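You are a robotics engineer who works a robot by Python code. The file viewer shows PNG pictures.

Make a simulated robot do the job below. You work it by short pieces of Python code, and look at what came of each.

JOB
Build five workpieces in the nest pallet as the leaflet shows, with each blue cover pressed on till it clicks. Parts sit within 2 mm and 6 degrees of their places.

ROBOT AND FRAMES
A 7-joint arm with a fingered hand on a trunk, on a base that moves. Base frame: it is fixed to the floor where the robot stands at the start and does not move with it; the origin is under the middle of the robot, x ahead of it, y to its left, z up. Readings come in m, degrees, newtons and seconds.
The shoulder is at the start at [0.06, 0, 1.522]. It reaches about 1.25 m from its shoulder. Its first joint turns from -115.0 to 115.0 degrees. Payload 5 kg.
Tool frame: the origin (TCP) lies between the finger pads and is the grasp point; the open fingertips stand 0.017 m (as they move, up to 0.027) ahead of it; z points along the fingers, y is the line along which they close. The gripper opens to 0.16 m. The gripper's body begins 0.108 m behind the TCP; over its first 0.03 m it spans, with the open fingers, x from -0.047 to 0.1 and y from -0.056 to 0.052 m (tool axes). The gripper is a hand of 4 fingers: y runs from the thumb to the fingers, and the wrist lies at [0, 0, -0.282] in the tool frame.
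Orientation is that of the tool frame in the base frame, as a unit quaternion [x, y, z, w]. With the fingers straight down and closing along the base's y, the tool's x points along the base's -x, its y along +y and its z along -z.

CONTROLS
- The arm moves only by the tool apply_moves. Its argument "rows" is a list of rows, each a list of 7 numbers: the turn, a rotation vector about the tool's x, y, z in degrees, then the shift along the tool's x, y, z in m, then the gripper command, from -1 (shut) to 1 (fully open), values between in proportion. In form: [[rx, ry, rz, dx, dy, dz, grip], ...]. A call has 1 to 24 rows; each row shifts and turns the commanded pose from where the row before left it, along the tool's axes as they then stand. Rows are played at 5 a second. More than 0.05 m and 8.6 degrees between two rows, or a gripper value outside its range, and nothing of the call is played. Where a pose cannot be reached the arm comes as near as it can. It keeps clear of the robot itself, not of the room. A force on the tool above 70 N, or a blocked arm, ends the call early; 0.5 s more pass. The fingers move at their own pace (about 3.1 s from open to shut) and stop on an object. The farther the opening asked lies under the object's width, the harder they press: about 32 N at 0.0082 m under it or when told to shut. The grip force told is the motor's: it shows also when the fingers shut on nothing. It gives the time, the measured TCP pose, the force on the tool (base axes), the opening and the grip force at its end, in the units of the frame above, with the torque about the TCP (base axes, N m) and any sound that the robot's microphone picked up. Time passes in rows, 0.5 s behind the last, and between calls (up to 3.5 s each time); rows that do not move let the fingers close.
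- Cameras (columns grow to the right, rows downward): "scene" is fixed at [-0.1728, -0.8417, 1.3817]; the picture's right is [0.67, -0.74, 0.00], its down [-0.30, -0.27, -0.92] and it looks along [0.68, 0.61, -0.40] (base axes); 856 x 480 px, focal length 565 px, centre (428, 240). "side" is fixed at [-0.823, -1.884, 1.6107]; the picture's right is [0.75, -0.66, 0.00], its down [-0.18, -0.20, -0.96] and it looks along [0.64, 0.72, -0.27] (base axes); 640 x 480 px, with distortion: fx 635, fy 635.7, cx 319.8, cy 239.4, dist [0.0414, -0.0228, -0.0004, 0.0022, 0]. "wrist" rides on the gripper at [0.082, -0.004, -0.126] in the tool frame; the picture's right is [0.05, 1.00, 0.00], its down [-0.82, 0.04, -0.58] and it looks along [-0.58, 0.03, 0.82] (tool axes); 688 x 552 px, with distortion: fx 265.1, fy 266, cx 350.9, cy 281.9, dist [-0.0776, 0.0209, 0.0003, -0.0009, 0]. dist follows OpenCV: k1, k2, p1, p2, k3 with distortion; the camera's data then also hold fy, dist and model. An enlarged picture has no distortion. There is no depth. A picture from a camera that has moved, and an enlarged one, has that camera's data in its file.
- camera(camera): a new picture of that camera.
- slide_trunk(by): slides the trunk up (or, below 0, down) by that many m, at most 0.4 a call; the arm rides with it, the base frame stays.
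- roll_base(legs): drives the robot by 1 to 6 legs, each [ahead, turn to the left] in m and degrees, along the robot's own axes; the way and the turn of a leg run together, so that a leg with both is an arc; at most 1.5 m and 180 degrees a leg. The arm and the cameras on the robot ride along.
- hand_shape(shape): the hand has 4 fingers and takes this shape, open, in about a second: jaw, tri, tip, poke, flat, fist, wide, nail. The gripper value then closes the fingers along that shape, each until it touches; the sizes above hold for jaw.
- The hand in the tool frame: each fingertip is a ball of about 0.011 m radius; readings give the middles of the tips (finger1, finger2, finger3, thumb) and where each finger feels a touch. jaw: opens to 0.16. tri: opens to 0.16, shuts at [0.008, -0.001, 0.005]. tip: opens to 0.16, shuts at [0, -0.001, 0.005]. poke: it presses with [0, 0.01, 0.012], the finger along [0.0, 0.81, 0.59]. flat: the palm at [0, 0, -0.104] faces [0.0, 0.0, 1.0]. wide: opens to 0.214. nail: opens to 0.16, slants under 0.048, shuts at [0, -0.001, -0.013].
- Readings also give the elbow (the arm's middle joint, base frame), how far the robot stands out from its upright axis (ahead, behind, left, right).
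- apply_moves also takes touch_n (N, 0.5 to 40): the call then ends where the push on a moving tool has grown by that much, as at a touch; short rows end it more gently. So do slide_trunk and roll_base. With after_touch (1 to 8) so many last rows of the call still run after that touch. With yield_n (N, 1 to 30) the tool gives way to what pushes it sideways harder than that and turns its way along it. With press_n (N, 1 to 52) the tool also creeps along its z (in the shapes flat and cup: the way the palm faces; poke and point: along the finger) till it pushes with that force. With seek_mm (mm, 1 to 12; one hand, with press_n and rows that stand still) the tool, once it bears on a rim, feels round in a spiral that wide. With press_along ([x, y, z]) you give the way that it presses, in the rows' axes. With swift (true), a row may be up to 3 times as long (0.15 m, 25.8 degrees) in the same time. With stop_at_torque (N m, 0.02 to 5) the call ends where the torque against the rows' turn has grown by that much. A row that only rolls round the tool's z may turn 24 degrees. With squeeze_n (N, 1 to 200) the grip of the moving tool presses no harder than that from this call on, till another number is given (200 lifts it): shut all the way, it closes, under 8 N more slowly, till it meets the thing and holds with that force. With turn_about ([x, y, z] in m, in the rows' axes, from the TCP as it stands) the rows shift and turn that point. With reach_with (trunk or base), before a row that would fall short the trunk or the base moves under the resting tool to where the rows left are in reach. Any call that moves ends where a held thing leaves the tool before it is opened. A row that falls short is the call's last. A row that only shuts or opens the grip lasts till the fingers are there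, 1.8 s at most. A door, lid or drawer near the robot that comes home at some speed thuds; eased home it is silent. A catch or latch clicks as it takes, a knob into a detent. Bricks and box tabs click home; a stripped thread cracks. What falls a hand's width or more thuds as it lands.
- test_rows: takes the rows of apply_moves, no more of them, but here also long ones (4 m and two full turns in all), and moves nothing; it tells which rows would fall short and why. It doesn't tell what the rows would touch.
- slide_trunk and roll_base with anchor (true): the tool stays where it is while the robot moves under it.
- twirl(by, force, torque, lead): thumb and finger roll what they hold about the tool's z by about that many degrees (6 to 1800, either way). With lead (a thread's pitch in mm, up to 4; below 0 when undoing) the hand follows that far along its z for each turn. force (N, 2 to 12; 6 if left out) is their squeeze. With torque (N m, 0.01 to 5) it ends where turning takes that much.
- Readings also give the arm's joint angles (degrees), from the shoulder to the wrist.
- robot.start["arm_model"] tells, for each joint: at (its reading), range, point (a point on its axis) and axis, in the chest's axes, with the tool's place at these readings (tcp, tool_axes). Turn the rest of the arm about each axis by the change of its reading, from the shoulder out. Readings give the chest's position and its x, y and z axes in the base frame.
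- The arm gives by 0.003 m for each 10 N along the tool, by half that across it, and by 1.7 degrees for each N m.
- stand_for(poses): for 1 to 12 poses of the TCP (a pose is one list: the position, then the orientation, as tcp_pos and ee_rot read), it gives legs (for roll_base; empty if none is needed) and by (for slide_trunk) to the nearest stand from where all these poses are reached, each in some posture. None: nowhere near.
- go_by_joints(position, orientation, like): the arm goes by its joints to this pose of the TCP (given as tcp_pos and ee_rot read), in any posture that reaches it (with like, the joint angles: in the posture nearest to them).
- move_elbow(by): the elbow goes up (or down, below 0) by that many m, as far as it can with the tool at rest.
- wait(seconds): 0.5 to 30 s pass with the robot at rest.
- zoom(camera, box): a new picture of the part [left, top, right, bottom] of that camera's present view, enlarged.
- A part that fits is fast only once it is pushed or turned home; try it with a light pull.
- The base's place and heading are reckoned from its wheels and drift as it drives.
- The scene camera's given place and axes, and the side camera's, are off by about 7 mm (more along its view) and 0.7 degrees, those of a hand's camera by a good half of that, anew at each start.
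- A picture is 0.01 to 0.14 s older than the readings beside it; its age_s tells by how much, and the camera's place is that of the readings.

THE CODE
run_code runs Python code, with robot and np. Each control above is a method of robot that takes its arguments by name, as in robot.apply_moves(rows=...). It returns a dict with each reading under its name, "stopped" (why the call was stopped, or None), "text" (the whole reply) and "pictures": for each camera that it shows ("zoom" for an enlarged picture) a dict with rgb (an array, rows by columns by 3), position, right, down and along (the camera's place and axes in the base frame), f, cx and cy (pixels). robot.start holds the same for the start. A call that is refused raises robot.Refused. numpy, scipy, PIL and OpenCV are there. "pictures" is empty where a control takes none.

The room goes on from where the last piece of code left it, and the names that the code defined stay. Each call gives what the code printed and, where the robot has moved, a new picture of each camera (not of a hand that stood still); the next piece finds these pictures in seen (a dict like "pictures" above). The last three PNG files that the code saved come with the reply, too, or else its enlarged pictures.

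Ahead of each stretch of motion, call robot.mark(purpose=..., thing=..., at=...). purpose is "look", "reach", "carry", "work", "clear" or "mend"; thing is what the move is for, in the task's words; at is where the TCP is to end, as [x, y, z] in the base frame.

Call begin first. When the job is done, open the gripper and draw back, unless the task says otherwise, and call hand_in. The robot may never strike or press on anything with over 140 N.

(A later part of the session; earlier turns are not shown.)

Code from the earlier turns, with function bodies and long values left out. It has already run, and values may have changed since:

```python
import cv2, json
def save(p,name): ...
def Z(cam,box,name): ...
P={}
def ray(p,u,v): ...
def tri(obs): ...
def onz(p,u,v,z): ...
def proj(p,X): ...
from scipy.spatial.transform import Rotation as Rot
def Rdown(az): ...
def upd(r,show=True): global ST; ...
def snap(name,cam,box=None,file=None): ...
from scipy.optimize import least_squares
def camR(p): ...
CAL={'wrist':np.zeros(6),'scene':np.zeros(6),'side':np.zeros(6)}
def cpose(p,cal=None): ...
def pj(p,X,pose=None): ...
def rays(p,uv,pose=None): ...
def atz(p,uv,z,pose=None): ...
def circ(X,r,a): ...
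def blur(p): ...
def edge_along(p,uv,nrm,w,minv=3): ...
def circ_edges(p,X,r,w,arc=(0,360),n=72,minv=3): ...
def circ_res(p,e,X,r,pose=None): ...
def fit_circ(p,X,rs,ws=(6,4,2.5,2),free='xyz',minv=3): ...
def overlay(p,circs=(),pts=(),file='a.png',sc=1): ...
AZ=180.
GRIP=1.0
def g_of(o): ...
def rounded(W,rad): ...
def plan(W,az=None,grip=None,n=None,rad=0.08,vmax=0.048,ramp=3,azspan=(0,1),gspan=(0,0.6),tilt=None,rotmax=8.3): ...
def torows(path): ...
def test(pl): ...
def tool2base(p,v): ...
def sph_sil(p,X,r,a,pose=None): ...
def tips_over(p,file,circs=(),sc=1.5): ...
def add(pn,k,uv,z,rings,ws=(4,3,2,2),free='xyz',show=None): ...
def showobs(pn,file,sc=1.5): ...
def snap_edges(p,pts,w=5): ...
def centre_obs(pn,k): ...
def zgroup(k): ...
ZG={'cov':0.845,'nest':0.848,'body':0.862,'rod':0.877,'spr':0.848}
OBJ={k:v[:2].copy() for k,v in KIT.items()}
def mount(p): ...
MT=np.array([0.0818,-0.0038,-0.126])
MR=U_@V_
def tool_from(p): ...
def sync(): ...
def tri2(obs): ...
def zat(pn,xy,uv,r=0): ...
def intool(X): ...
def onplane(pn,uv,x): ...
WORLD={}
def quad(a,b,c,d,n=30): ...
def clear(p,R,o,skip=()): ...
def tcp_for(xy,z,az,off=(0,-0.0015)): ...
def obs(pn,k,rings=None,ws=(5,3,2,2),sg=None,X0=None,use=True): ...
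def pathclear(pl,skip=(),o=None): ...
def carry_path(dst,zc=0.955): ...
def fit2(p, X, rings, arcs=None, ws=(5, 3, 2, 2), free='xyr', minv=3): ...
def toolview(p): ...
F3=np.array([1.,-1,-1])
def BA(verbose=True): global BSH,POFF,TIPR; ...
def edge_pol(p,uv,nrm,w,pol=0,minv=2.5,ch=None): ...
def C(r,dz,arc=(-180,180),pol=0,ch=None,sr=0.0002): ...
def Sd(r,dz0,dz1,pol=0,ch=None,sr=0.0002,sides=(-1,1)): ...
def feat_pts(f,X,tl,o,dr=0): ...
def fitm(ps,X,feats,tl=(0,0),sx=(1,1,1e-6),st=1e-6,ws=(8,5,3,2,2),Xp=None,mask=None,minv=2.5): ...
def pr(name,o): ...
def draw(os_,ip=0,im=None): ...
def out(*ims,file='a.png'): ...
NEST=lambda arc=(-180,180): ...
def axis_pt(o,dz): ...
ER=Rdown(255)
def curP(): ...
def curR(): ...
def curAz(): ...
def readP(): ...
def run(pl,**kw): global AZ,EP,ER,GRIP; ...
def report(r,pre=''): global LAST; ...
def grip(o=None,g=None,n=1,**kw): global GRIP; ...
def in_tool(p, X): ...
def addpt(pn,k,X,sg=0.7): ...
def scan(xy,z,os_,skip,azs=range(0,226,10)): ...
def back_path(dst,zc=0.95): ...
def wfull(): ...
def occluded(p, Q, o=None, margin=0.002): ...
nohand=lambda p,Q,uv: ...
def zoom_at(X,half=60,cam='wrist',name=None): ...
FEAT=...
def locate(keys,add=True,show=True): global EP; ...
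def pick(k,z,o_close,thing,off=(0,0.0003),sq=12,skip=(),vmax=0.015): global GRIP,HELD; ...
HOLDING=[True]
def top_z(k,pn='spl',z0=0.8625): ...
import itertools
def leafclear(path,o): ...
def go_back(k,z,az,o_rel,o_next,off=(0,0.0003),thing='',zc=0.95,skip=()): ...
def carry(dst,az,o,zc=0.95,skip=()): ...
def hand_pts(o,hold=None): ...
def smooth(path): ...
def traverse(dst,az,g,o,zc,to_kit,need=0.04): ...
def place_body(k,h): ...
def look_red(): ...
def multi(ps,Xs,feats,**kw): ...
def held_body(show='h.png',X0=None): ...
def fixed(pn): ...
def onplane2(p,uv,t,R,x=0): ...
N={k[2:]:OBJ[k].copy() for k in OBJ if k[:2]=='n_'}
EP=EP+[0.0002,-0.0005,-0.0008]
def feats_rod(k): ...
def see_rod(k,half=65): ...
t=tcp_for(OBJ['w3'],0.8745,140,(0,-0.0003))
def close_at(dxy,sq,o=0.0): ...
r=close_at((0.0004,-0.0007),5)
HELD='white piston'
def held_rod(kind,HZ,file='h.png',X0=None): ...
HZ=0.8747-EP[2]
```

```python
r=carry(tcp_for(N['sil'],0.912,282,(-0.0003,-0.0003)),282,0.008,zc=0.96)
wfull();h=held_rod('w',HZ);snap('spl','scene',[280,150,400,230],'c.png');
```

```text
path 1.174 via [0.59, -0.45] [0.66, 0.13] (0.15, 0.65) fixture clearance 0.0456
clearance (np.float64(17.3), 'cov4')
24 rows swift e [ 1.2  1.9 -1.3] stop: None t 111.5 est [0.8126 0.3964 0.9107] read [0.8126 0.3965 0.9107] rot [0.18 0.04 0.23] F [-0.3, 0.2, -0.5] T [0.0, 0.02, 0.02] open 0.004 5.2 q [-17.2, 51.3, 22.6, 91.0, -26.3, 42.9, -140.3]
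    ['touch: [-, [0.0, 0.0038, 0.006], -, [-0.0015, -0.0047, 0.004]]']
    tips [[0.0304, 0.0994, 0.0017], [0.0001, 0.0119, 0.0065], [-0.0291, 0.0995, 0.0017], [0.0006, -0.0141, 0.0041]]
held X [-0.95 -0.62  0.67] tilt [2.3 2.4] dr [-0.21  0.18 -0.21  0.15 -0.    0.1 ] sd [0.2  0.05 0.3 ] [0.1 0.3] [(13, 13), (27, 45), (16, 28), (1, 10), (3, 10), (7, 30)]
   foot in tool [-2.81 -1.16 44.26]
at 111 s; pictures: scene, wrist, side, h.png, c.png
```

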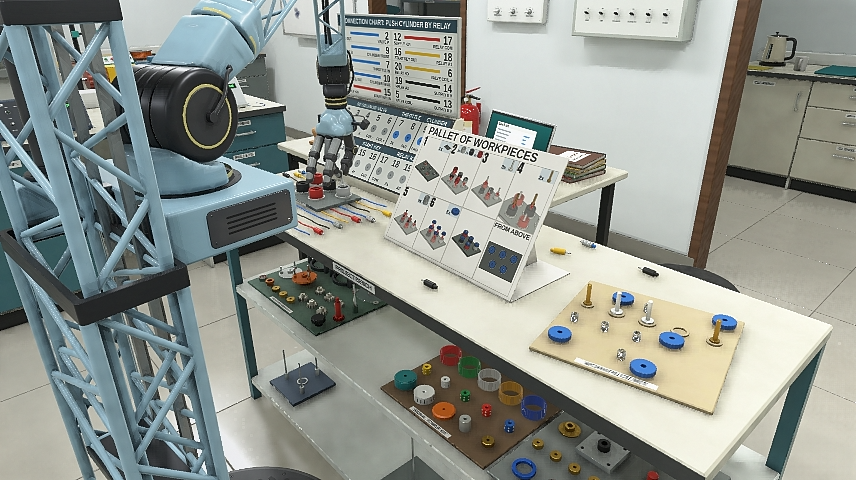

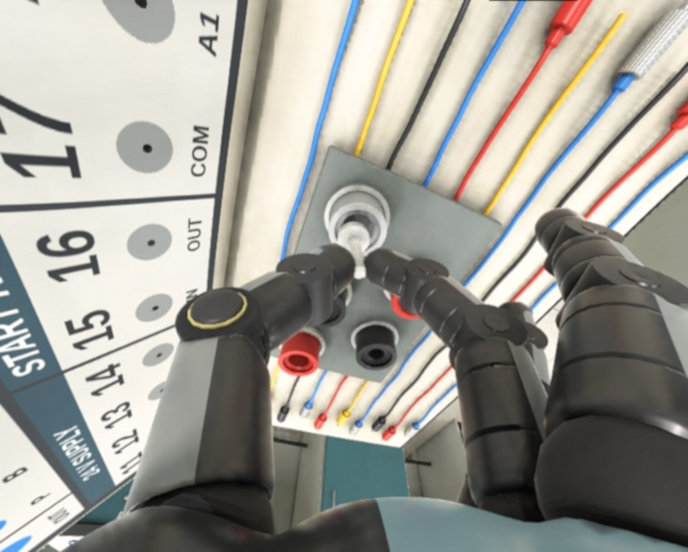

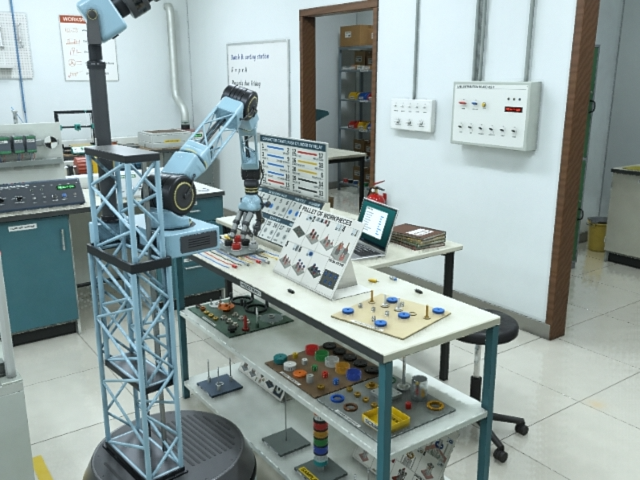

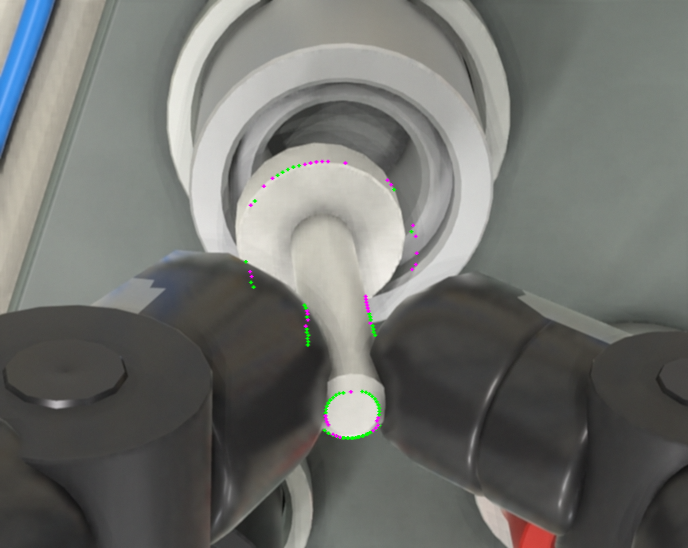

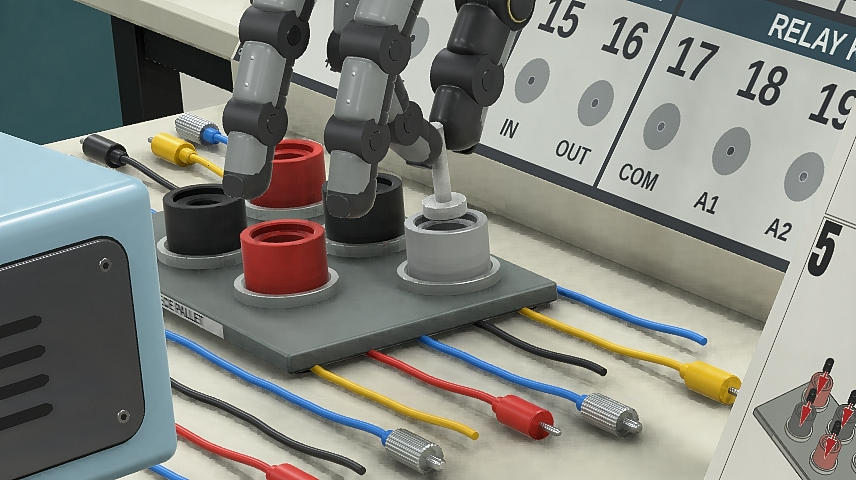

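```python
def held_rod(kind,HZ,file='h.png',prev=None):
    snap('hb','wrist',[298,180,418,290]);q=toolview(P['hb']);rh=0.01067 if kind=='w' else 0.00762
    F=[C(0.00393,-0.0012,(140,220)),Sd(0.00395,-0.018,-0.033),C(rh,-0.0395,(-115,115)),C(rh,-0.0445,(-50,50))]
    starts=[([x,-0.0004,HZ],(tx,t)) for x in (-0.001,0.0003) for t in (-0.035,0,0.035) for tx in (0,0.04,0.08)] if prev is None else [(prev['X'],prev['tl']+d) for d in ([0,0],[0.015,0],[-0.015,0],[0,0.02],[0,-0.02])]
    os_=[fitm(q,X,F,tl=tl,sx=(1,1,0.0003),st=0.1,ws=(7,4,3,2),minv=1.2,Xp=[X[0],X[1],HZ]) for X,tl in starts]
    h=max(os_,key=lambda o:sum(a for a,b in o['n']));pr('held',h);print('   foot in tool',np.round(axis_pt(h,-0.045)*F3*1000,2))
    if file: out(draw(h),file=file)
    return h
h=held_rod('w',HZ)
ZG['B']=0.8636
FEAT['B']=[C(0.01995,0,(80,280)),C(0.0200,0,(-70,70))]
locate(['n_sil','B_sil','B_blkN','B_redF','n_blkN','n_redF'],add=False)
```

```text
held X [-0.86 -0.76  0.66] tilt [ 4.1 -0.4] dr [-0.04 -0.17 -0.05  0.22] sd [0.32 0.13 0.3 ] [0.2 0.4] [(10, 10), (19, 28), (50, 57), (25, 25)]
   foot in tool [-0.56 -2.46 44.22]
   n_sil d [1.28 0.49] dr [-0.1   0.47] [(37, 37), (18, 30)]
   B_sil d [1.48 0.44] dr [-0.04 -0.09] [(14, 50), (32, 35)]
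   B_blkN d [ 1.85 -0.19] dr [-0.12 -0.13] [(50, 50), (26, 35)]
   B_redF d [ 1.76 -0.29] dr [-0.11 -0.06] [(49, 50), (30, 35)]
   n_blkN d [1.61 0.34] dr [ 0.21 -0.14] [(37, 37), (27, 30)]
locate: est [0.8126 0.3964 0.9107] -> [0.8116 0.3966 0.9118] res [-0.21 -0.01 -0.02 -0.01  0.11 -0.1   0.35 -0.07 -0.08  0.32]
at 111 s; pictures: h.png, loc.png
```

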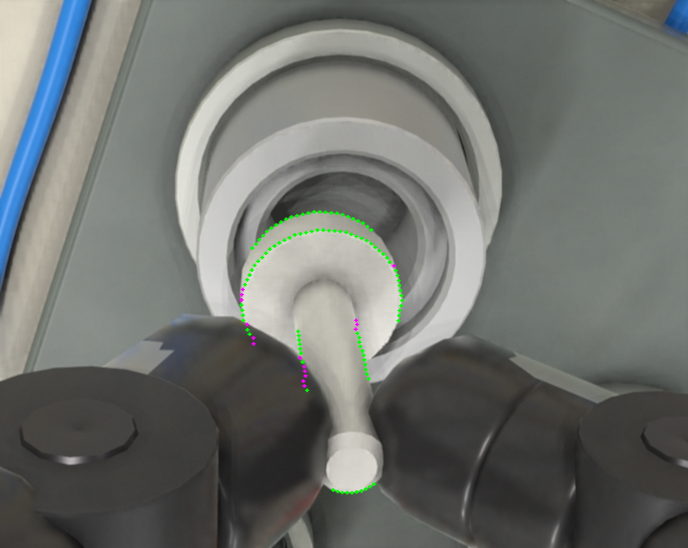

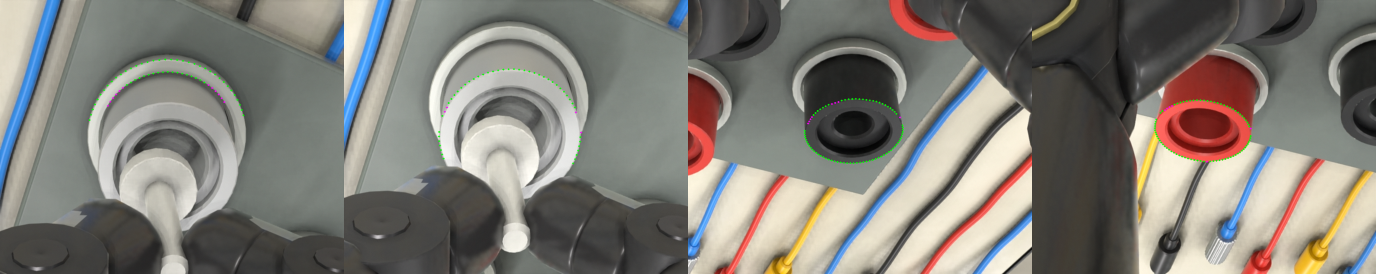

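```python
def upright(h,gain=1.0):
    a=Rot.from_rotvec(np.r_[h['tl']*gain,0]).apply([0,0,1])*F3;b=np.array([0,0,-1.]);c=np.cross(a,b)
    return np.degrees(c/np.linalg.norm(c)*np.arcsin(np.linalg.norm(c)))
def Rt(tl,az=None): return Rdown(AZ if az is None else az)*Rot.from_rotvec(np.radians(tl))
def bore(k,arc=70,pn='hb',show=True):
    p=P[pn];t,R=tool_from(p);sh=t-EP;rb=0.0081 if k[:3]=='blk' else 0.0110
    F=[C(0.0200,0,(-100,100)),C(0.0151,-0.0007,(-arc,arc),-1),C(rb,-0.0047,(-55,55),-1)]
    o=fitm(p,np.r_[N[k],0.8636]+sh,F,ws=(6,4,3,2),mask=nohand,minv=1.2);v=in_tool(p,o['X']);o['X']=o['X']-sh;pr('bore '+k,o)
    return EP+ER.apply(v),o
def status(k,h,dz=-0.045):
    T,o=bore(k);f=EP+ER.apply(axis_pt(h,dz)*F3);a=ER.apply(Rot.from_rotvec(np.r_[h['tl'],0]).apply([0,0,1])*F3)
    print('foot-target mm',np.round((f-T)*1000,2),'in tool',np.round(ER.inv().apply(f-T)*1000,2),'lean deg',np.round(np.degrees(a[:2]),1));out(draw(o,0,draw(h)),file='h.png');return T
T=status('sil',h)
TL=upright(h);print(TL)
t=T+[0,0,-0.0012]-Rt(TL).apply(axis_pt(h,-0.045)*F3)
r=run(plan([t],n=3,ramp=1,tilt=TL))
h=held_rod('w',HZ,None,h);locate(['n_sil','B_sil','B_blkN','B_redF','n_blkN','n_redF'],add=False,show=False);T=status('sil',h)
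```

```text
bore sil X [811.56 394.99 863.6 ] tilt [ 0. -0.] dr [ 0.04 -0.13 -0.02] sd [0.04 0.07 0.  ] [0. 0.] [(43, 50), (30, 35), (27, 27)]
foot-target mm [2.49 2.7  3.95] in tool [-2.12 -3.   -3.95] lean deg [-4.1 -0.5]
[-4.1066 -0.3843 -0.    ]
3 rows e [-0.1  0.9  0.8] stop: None t 112.4 est [0.8123 0.3944 0.9068] read [0.8121 0.3952 0.9075] rot [ 0.32 -0.17  0.05] F [-0.1, 0.3, 0.4] T [-0.01, -0.02, -0.01] open 0.004 4.4 q [-15.6, 53.4, 24.6, 87.8, -24.2, 47.7, -143.1]
    ['touch: [-, [0.0005, 0.0037, 0.0067], -, [-0.0003, -0.0043, 0.0054]]']
held X [-0.86 -0.74  0.67] tilt [ 4.1 -0.4] dr [-0.03 -0.13 -0.04  0.24] sd [0.32 0.12 0.3 ] [0.2 0.4] [(10, 10), (20, 28), (51, 57), (24, 25)]
   foot in tool [-0.58 -2.5  44.21]
   n_sil d [ 0.72 -0.4 ] dr [-0.08  0.46] [(36, 37), (19, 30)]
   B_sil d [ 0.91 -0.51] dr [-0.07 -0.12] [(11, 50), (33, 35)]
   B_blkN d [ 1.04 -1.49] dr [-0.15 -0.18] [(50, 50), (17, 35)]
   B_redF d [ 0.81 -1.38] dr [-0.15 -0.08] [(48, 50), (34, 35)]
   n_blkN d [ 0.82 -0.93] dr [ 0.21 -0.17] [(37, 37), (24, 30)]
locate: est [0.8123 0.3944 0.9068] -> [0.8118 0.3956 0.9086] res [-0.03  0.05  0.13 -0.   -0.04 -0.29  0.15 -0.02 -0.2   0.12]
bore sil X [811.72 394.99 863.6 ] tilt [ 0. -0.] dr [ 0.03 -0.13 -0.03] sd [0.04 0.07 0.  ] [0. 0.] [(44, 50), (34, 35), (27, 27)]
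foot-target mm [-0.54  1.52  0.76] in tool [-1.61  0.27 -0.73] lean deg [-0. -0.]
at 112 s; pictures: scene, wrist, side, h.png
```

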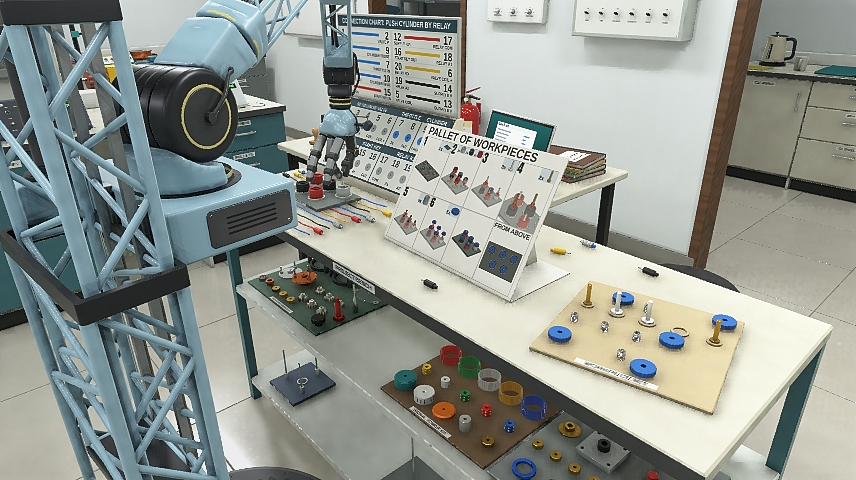

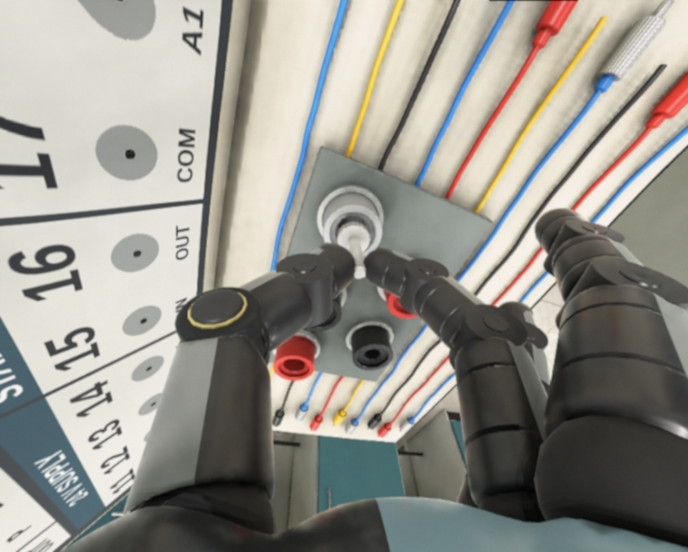

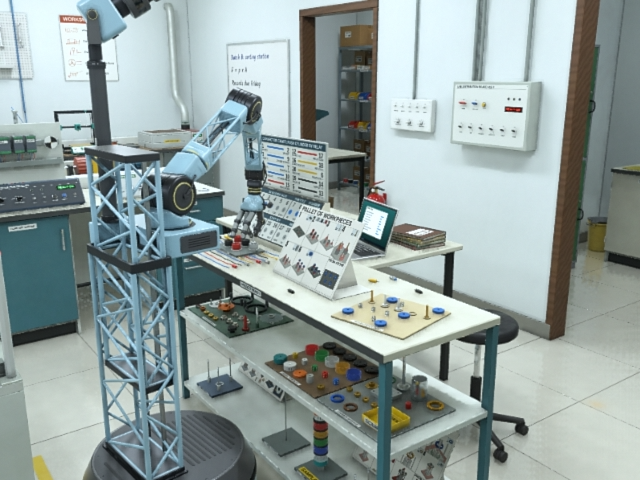

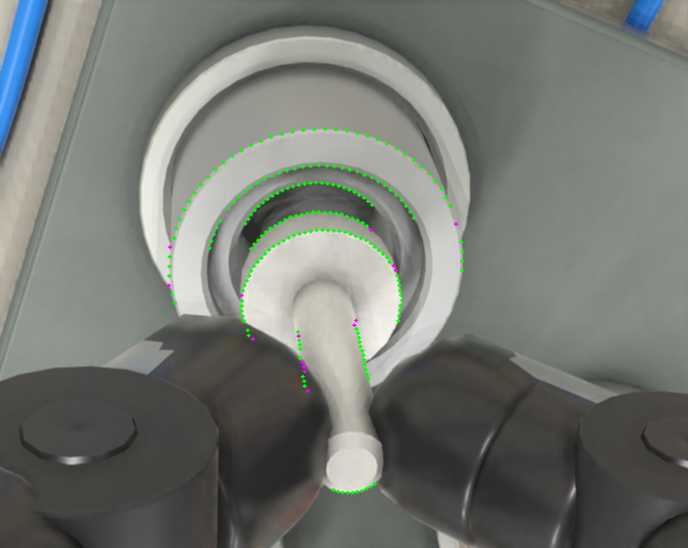

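```python
def scene_rel(k,h,Fh,dz,T,file='s.png',cam='scene',Ft=None):
    pn=zoom_at(np.r_[N[k],0.872],40,cam);p=P[pn]
    ot=fitm(p,np.r_[N[k],0.8636],Ft or [C(0.0200,0,(-85,85)),C(0.0157,0,(-60,60)),Sd(0.02,-0.003,-0.018)],sx=(0.0006,0.0006,0.001),ws=(6,4,3,2),minv=1.2)
    top=EP+ER.apply(h['X']*F3);a=ER.apply(Rot.from_rotvec(np.r_[h['tl'],0]).apply([0,0,1])*F3)
    oh=fitm(p,top-T+ot['X'],Fh,tl=(-a[1],a[0]),sx=(0.001,0.001,0.001),st=0.005,ws=(8,5,3,2),minv=1.2)
    f=EP+ER.apply(axis_pt(h,dz)*F3);d0=f-T
    uv=pj(p,axis_pt(oh,dz));cw=EP+ER.apply(MT+MR@CAL['wrist'][:3]);u=(f-cw)/np.linalg.norm(f-cw)
    # along the wrist camera's ray the depth is weak; let the scene picture settle it
    def res(d): e=d-d0;return np.r_[(pj(p,ot['X']+d)-uv)/0.7,(e-u*(e@u))/0.00012,(e@u)/0.0012]
    s=least_squares(res,d0,x_scale=1e-3)
    print('scene: target',ot['n'],np.round((ot['X']-np.r_[N[k],0.8636])*1000,1),'held',oh['n'],'-> foot-target',np.round(s.x*1000,2),'px res',np.round(s.fun[:2]*0.7,1))
    out(cv2.resize(draw([ot,oh])[60:420,228:628],None,fx=2,fy=2,interpolation=cv2.INTER_CUBIC),file=file);return s.x
def rodF(kind):
    rh=0.01067 if kind=='w' else 0.00762
    return [Sd(0.00395,-0.022,-0.035),C(rh,-0.0395,[(-140,-90),(90,140)]),Sd(rh,-0.040,-0.044),C(rh,-0.0445,(-60,60)),C(rh,-0.0395,(-60,60))]
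d=scene_rel('sil',h,rodF('w'),-0.045,T)
```

```text
scene: target [(28, 42), (30, 30), (28, 28)] [ 0.2 -0.2 -0.3] held [(26, 28), (22, 24), (24, 28), (1, 30), (30, 30)] -> foot-target [-0.55  1.6   0.39] px res [-0.8 -0.4]
at 112 s; pictures: s.png
```

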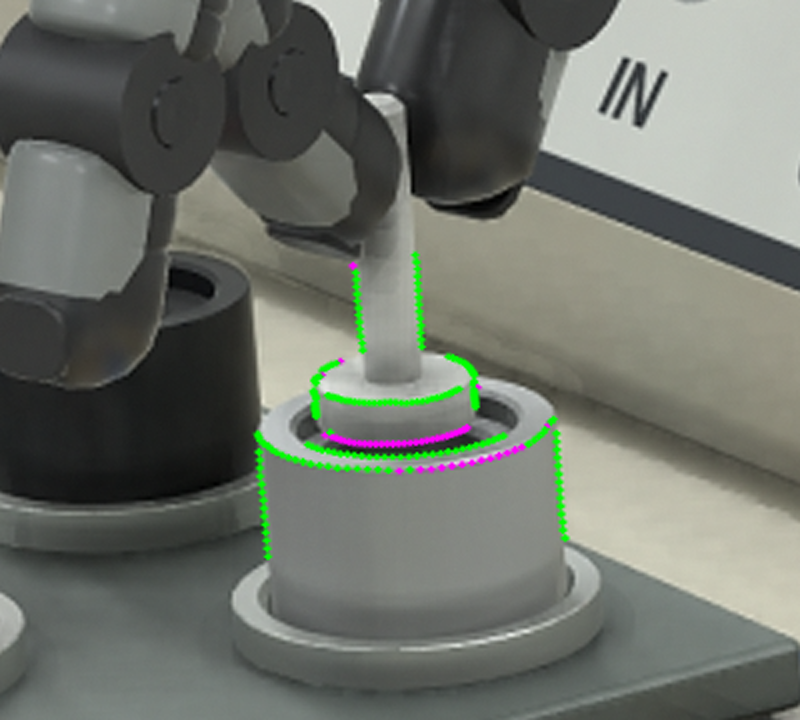

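```python
def step(d,dz,n=2,**kw):
    # d: foot minus target; go so that the foot ends dz above the target
    t=EP-d+[0,0,dz];p0=EP.copy()
    W=[t] if n<=2 else [np.r_[t[:2],p0[2]+max(-0.002,0.3*(t[2]-p0[2]))],t]
    return run(plan(W,n=n,ramp=1 if n>2 else 0.5,tilt=TL,rad=0.001),**kw)
PAL=['B_sil','B_blkN','B_redF','B_redN','B_blkF','n_sil','n_blkN','n_redF','n_redN','n_blkF']
import io,contextlib
def qlocate(keys,**kw):
    b=io.StringIO()
    with contextlib.redirect_stdout(b): s=locate(keys,add=False,show=False)
    L=b.getvalue().strip().split('\n');print(len(L)-1,'marks;',L[-1][:75])
def look_rod(k,kind,prev=None,scene=True):
    global h,T,d
    h=held_rod(kind,HZ,None,prev);qlocate(PAL);T=status(k,h);d=EP+ER.apply(axis_pt(h,-0.045)*F3)-T
    if scene: return scene_rel(k,h,rodF(kind),-0.045,T)
r=step(np.array([-0.00055,0.00155,0.0005]),-0.0025)
look_rod('sil','w',h,False)
```

```text
2 rows e [ 0.1 -0.2 -1.7] stop: None t 113.2 est [0.8124 0.394  0.9055] read [0.8124 0.3938 0.9039] rot [ 0.28 -0.22 -0.02] F [-0.2, -0.5, -1.2] T [0.0, 0.0, -0.03] open 0.004 4.7 q [-15.5, 53.6, 24.5, 87.8, -24.3, 47.4, -143.1]
    ['touch: [-, [-0.0002, 0.004, 0.0063], -, [-0.0013, -0.0039, 0.0052]]']
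held X [-0.87 -0.71  0.67] tilt [ 4.1 -0.4] dr [-0.03 -0.09 -0.04  0.22] sd [0.31 0.13 0.3 ] [0.2 0.4] [(10, 10), (17, 28), (53, 57), (25, 25)]
   foot in tool [-0.56 -2.51 44.22]
6 marks; locate: est [0.8124 0.394  0.9055] -> [0.8125 0.394  0.9054] res [ 0.3   0.
bore sil X [811.87 394.98 863.6 ] tilt [ 0. -0.] dr [ 0.04 -0.14 -0.02] sd [0.04 0.07 0.  ] [0. 0.] [(42, 50), (35, 35), (27, 27)]
foot-target mm [ 0.   -0.04 -2.45] in tool [ 0.06 -0.17  2.45] lean deg [0. 0.]
at 113 s; pictures: scene, wrist, side, h.png
```

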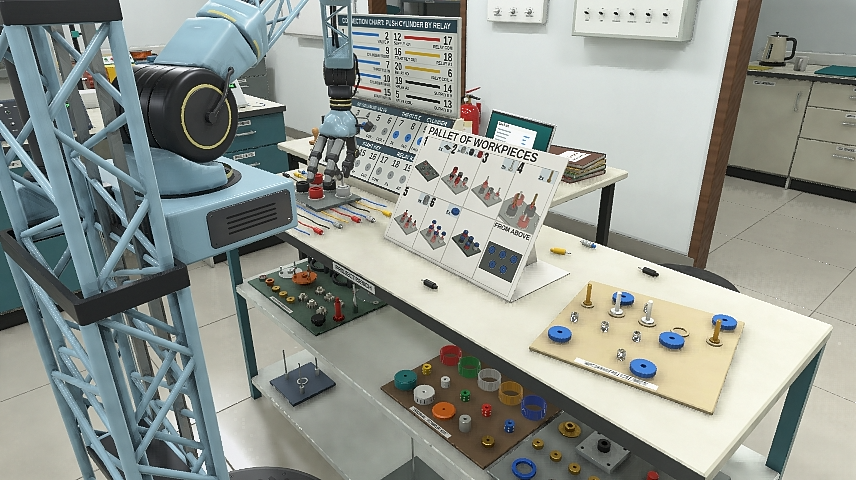

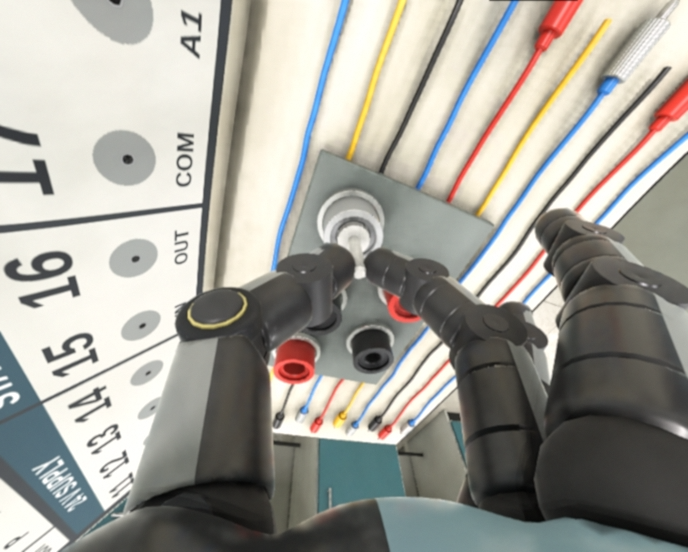

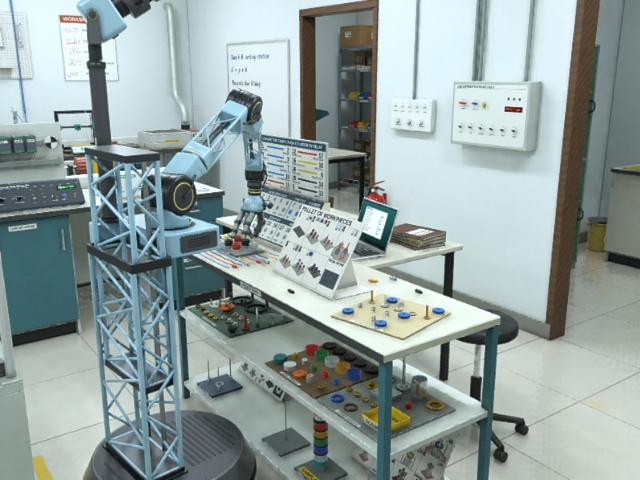

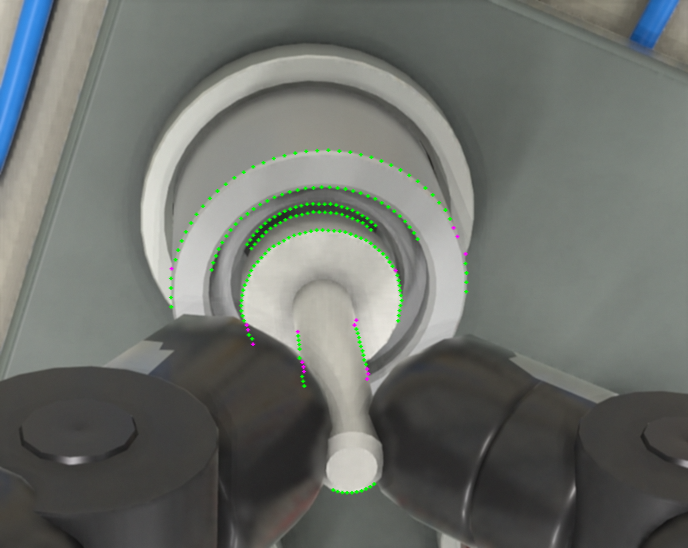

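```python
r=run(plan([np.r_[EP[:2],0.8852]],vmax=0.004,ramp=2,tilt=TL),touch_n=3.5)
snap('pl','wrist',[298,180,418,290]);pn=zoom_at(np.r_[N['sil'],0.872],40,'scene');out(P['pl']['rgb'],P[pn]['rgb'])
```

```text
8 rows e [ 0.7 -2.  -1.1] stop: None t 115.0 est [0.8126 0.3938 0.885 ] read [0.8133 0.392  0.8841] rot [ 0.32 -0.24  0.15] F [0.0, 0.9, -0.2] T [0.0, 0.02, 0.02] open 0.004 4.9 q [-15.8, 55.3, 24.0, 87.5, -25.0, 46.1, -142.9]
    ['touch: [-, [0.0001, 0.0044, 0.0067], -, [-0.0004, -0.0042, 0.0042]]']
at 115 s; pictures: scene, wrist, side, a.png
```

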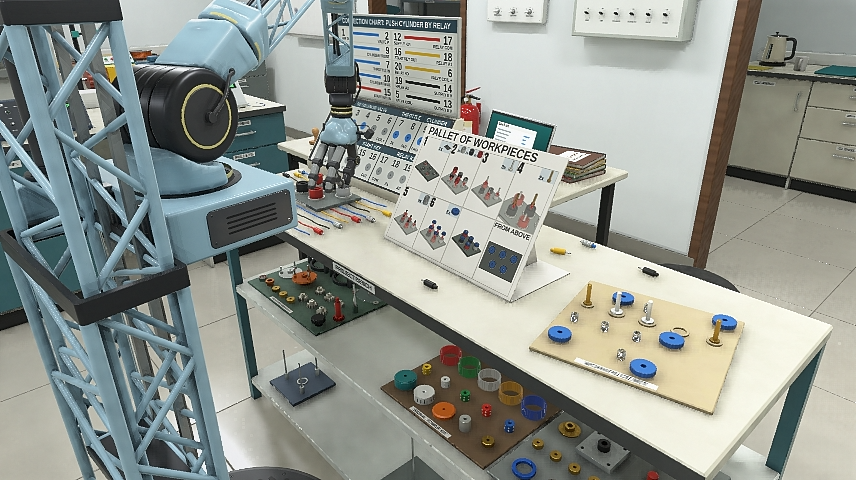

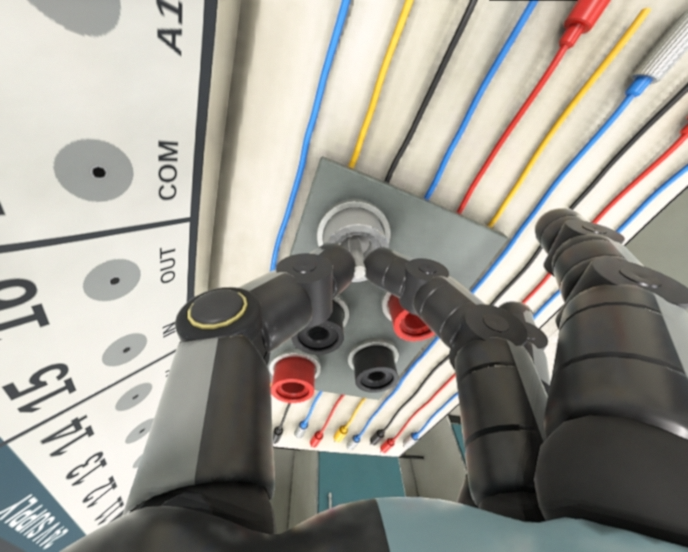

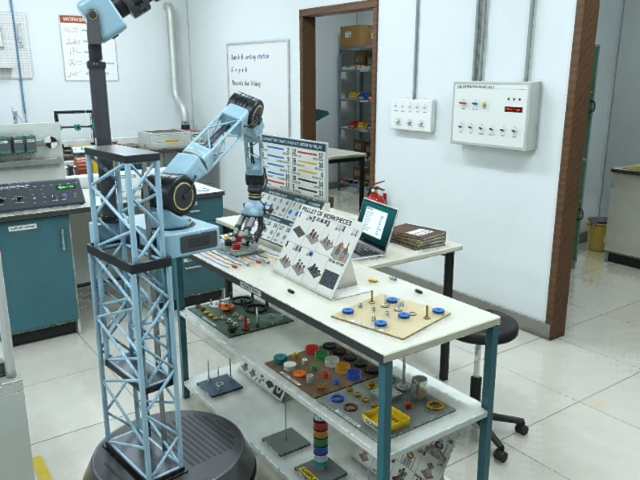

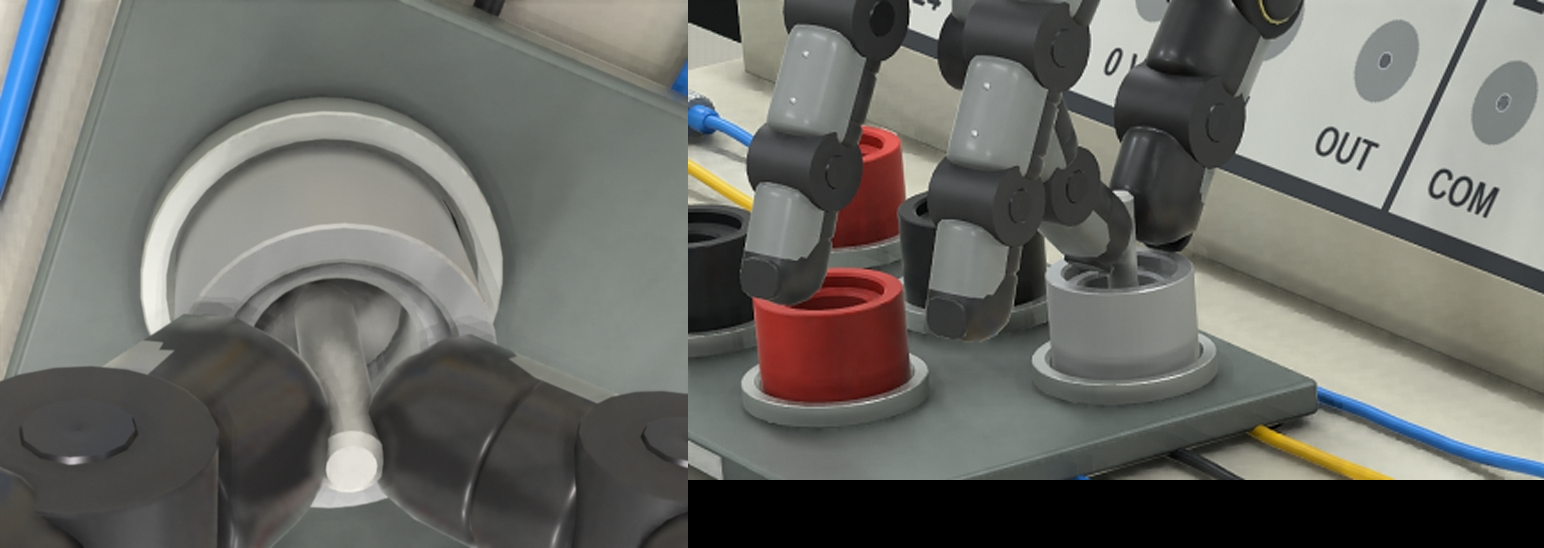

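```python
ROD_T=np.array([-4.1,0,0]);
def traverse(dst,az,g,o,zc,to_kit,need=0.04,tilt=None):
    a=curP();cands=[];kit=dst if to_kit else a;off=np.array([0,-0.025 if kit[1]>-0.46 and kit[0]>0.7 else 0,0])
    for x1,y1,x2,y2 in itertools.product([0.62,0.59,0.56,0.53,0.50],[-0.31,-0.38,-0.45,-0.52],[0.66,0.63,0.59,0.55],[0.13,0.22]):
        V=[[x1,y1,zc+0.01],[x2,y2,zc+0.01]]
        if to_kit: V=V[::-1]
        W=[np.r_[a[:2],max(zc,a[2]+0.04)]+off*(not to_kit)*0.4]+V+[np.r_[dst[:2],max(zc,dst[2]+0.04)]+off*to_kit,dst]
        Cc=rounded([a]+W,[0.06,0.2,0.2,0.06]);cands.append((np.linalg.norm(np.diff(Cc,axis=0),axis=1).sum(),W))
    cands.sort(key=lambda c:c[0]);best=None
    for L,W in cands:
      for sp in ([(0.18,0.82),(0.15,0.65),(0.35,0.85)] if abs(az-AZ)>30 else [(0.18,0.82)]):
        pl=plan(W,az=az,grip=g,n=24,ramp=6,rad=[0.045,0.2,0.2,0.04],azspan=sp,gspan=(0.2,0.6),tilt=tilt)
        v=leafclear(pl[0],o);e0=min(need,v[:6].min()-0.002);e1=min(need,v[-6:].min()-0.002)
        lim=np.interp(np.arange(48),[0,8,15,32,39,47],[e0,e0,need,need,e1,e1])
        m=(v-lim).min()
        if m>=0: m=(leafclear(smooth(pl[0]),o)-lim+0.003).min()
        if best is None or m>best[0]: best=(m,v)
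        if m>=0: print('path',round(L,3),'via',W[1][:2],W[2][:2],sp,'fixture clearance',round(v.min(),4));return pl
    raise RuntimeError(('no path',best[0],np.round(best[1]*1000)))
def go_to(dst,az,tl,o_next,thing,zc=0.95,skip=()):
    global TL
    HOLDING[0]=False
    pl=traverse(dst,az,g_of(o_next),max(o_next,0.08*(GRIP+1)),zc,True,tilt=tl)
    c=pathclear(pl,skip);print('clearance',c[0]);assert c[0][0]>1
    robot.mark(purpose='reach',thing=thing,at=dst.tolist());TL=np.array(tl,float)
    return run(pl)
def carry(dst,az,o,zc=0.95,skip=(),tl=None):
    global TL
    HOLDING[0]=True;TL=TL if tl is None else np.array(tl,float)
    pl=traverse(dst,az,GRIP,o,zc,False,tilt=TL)
    c=pathclear(pl,skip,o=o);print('clearance',c[0]);assert c[0][0]>1
    robot.mark(purpose='carry',thing=HELD,at=dst.tolist())
    r=run(pl);print('    tips',r['fingertips']);return r
def release(o):
    robot.mark(purpose='clear',thing=HELD,at=curP().tolist());grip(o=o);HOLDING[0]=False
PINCH=np.array([0.0,0.0003,0.005])
def rod_tcp(k,dz,az,tl): return np.r_[OBJ[k],0.8747-0.0055+dz]-Rt(tl,az).apply(PINCH)
def rod_seated(k):
    pn=zoom_at(np.r_[N[k],0.872],40,'scene');p=P[pn]
    os_=[fitm(p,np.r_[N[k],z],[Sd(0.00395,-0.002,-0.015),C(0.00393,-0.0012,(100,260)),C(0.0027,0,(120,240))],sx=(0.0004,0.0004,0.01),st=0.03,ws=(5,3,2),minv=1.2) for z in (0.878,0.880,0.882,0.884,0.886)]
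    o=max(os_,key=lambda o:sum(a for a,b in o['n']));pr('rod '+k,o);return cv2.resize(draw(o)[60:420,228:628],None,fx=1.5,fy=1.5,interpolation=cv2.INTER_CUBIC)
release(0.020);WORLD['R_sil']=(N['sil'],0.004,0.884)
r=go_to(rod_tcp('w2',0.012,140,ROD_T),140,ROD_T,0.024,'white piston',skip=['R_sil','B_sil','w2'])
im=rod_seated('sil');COVS=['cov1','cov2','cov3','cov4','cov5'];qlocate(COVS);v=see_rod('w2');out(im)
```

```text
grip stop: None t 116.7 est [0.8126 0.3938 0.885 ] read [0.8134 0.3921 0.8839] rot [ 0.34 -0.25  0.16] F [-0.9, -0.3, 0.6] T [-0.03, -0.01, 0.03] open 0.018 0.1 q [-15.8, 55.3, 24.0, 87.5, -25.0, 46.1, -142.9]
    ['mean force: [-0.08, 0.04, -0.1]']
    tips [[0.0306, 0.1198, -0.0106], [-0.0004, 0.0202, 0.0075], [-0.0301, 0.1234, -0.0133], [-0.0004, -0.023, 0.0042]]
path 1.162 via [0.63, 0.13] [0.59, -0.52] (0.35, 0.85) fixture clearance 0.0429
clearance (np.float64(25.5), 'ring_sil')
24 rows swift e [ 0.3 -1.1 -2.7] stop: None t 121.9 est [ 0.734  -0.5463  0.8836] read [ 0.734  -0.5463  0.8835] rot [-0.16  0.32  0.09] F [-0.7, -0.4, -0.2] T [0.03, 0.02, -0.01] open 0.0211 0.0 q [42.7, 54.7, -6.4, 83.2, 13.7, 43.9, -106.3]
rod sil X [812.11 394.53 883.71] tilt [-0.2 -0.9] dr [ 0.07  0.05 -0.07] sd [0.28 0.33 0.19] [1.4 1.3] [(28, 28), (9, 20), (15, 15)]
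4 marks; locate: est [ 0.734  -0.5463  0.8836] -> [ 0.7347 -0.5469  0.8832] res [-0.
w2 X [ 733.55 -543.55  874.58] tilt [-0.  -0.1] dr [-0.04 -0.03 -0.03] sd [0.18 0.1  0.29] [0.1 0.2] [(9, 17), (26, 28), (55, 55)]
rod top in tool [1.86 0.75 8.58] vs map [1.84 0.78 8.53]
at 122 s; pictures: scene, wrist, side, h.png, a.png
```

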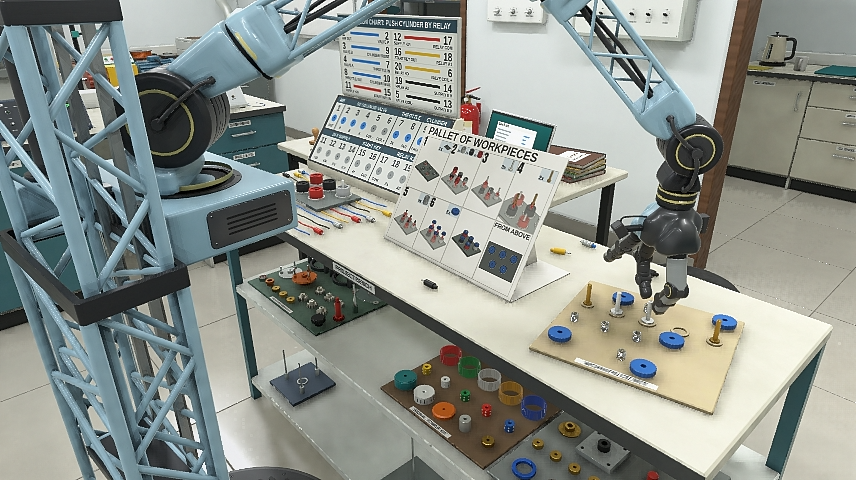

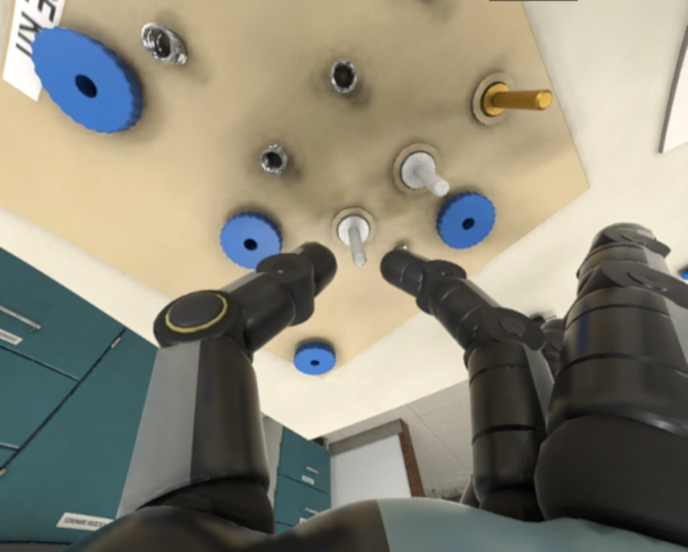

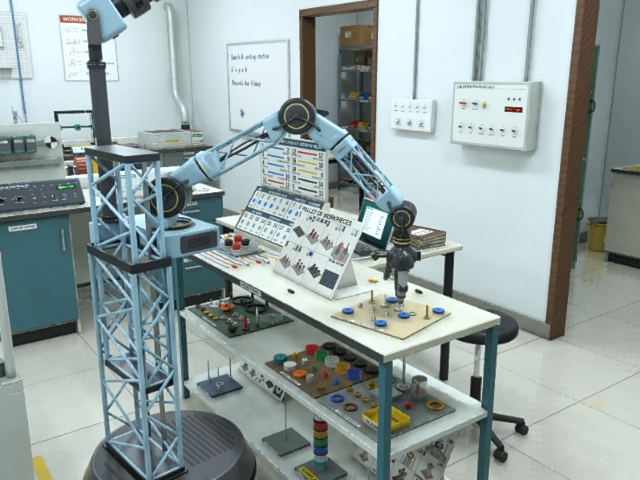

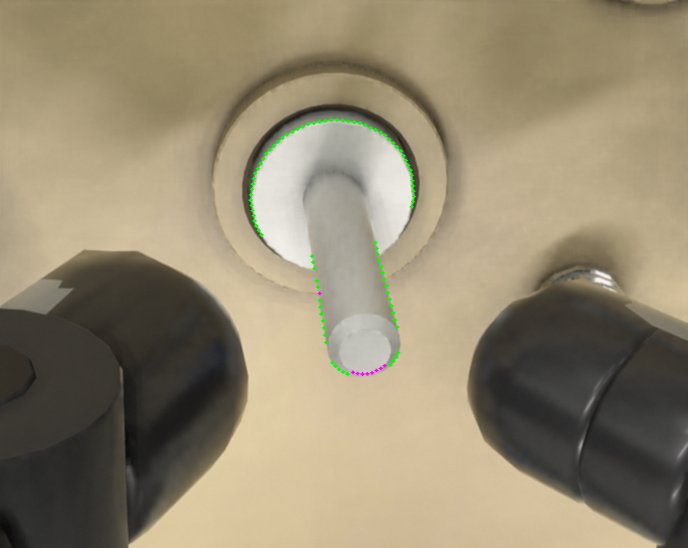

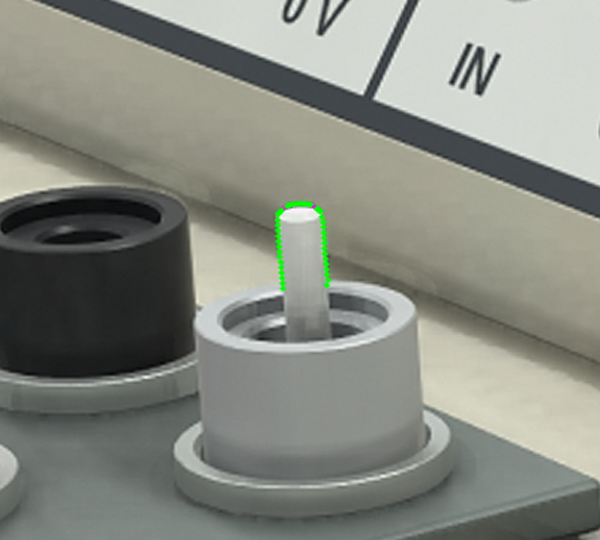

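```python
def pick_rod(k,thing):
    global HZ,HELD,h
    t=rod_tcp(k,0,AZ,TL)
    robot.mark(purpose='reach',thing=thing,at=t.tolist())
    run(plan([t+[0,0,0.5*(EP[2]-t[2])],t],n=3,ramp=1,rad=0.004,grip=g_of(0.018),tilt=TL))
    qlocate(COVS);v=see_rod(k);up=ER.inv().apply([0,0,1]);pt=v-up*0.0055;e=(pt-PINCH)[:2];print('off',e*1000)
    if abs(e[0])<0.0007 and abs(e[1])<0.0009: e=e*0
    close_at(e*0.7,5);HELD=thing;WORLD.pop(k)
    qlocate(COVS);HZ=-ER.inv().apply(np.r_[OBJ[k],0.8747]-EP)[2];print('HZ',HZ)
    h=held_rod(k[0],HZ,prev=dict(X=np.array([0,-0.0007,HZ]),tl=np.array([0.0715,0])))
pick_rod('w2','white piston')
```

```text
3 rows e [-1.2  2.   0. ] stop: None t 123.0 est [ 0.7336 -0.545   0.8742] read [ 0.7326 -0.5432  0.8742] rot [-0.2   0.21  0.11] F [-1.0, 0.0, 0.4] T [0.01, 0.06, 0.03] open 0.0173 0.1 q [42.7, 55.0, -6.2, 83.8, 13.7, 42.8, -106.5]
4 marks; locate: est [ 0.7336 -0.545   0.8742] -> [ 0.7327 -0.544   0.8747] res [-0.
w2 X [ 733.91 -543.22  874.06] tilt [-0.1 -0.1] dr [-0.07 -0.03 -0.03] sd [0.19 0.1  0.29] [0.1 0.2] [(9, 17), (28, 28), (53, 55)]
rod top in tool [-1.56  0.44  0.09] vs map [-1.57  0.48  0.03]
off [-1.5616 -0.2524]
2 rows e [ 0.1 -0.2 -0.9] stop: None t 124.5 est [ 0.7334 -0.5449  0.8746] read [ 0.7335 -0.5451  0.8738] rot [-0.13  0.22  0.06] F [0.2, 0.0, 0.9] T [0.04, -0.01, 0.04] open 0.0035 5.0 q [42.8, 55.2, -6.2, 83.6, 13.7, 42.9, -106.5]
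    ['touch: [-, [-0.0003, 0.0044, 0.0065], -, [-0.001, -0.0036, 0.0054]]']
    tips [[0.03, 0.1128, -0.0047], [0.0011, 0.0119, 0.0069], [-0.0297, 0.1144, -0.0065], [0.0005, -0.0145, 0.0037]]
4 marks; locate: est [ 0.7334 -0.5449  0.8746] -> [ 0.7334 -0.5448  0.8739] res [-0.
HZ 0.0007455441522988645
held X [-0.69 -0.38  0.74] tilt [ 4.1 -0.1] dr [-0.03 -0.08 -0.04  0.11] sd [0.31 0.12 0.3 ] [0.2 0.4] [(10, 10), (25, 28), (55, 57), (18, 25)]
   foot in tool [-0.62 -2.81 44.15]
at 124 s; pictures: scene, wrist, side, h.png
```

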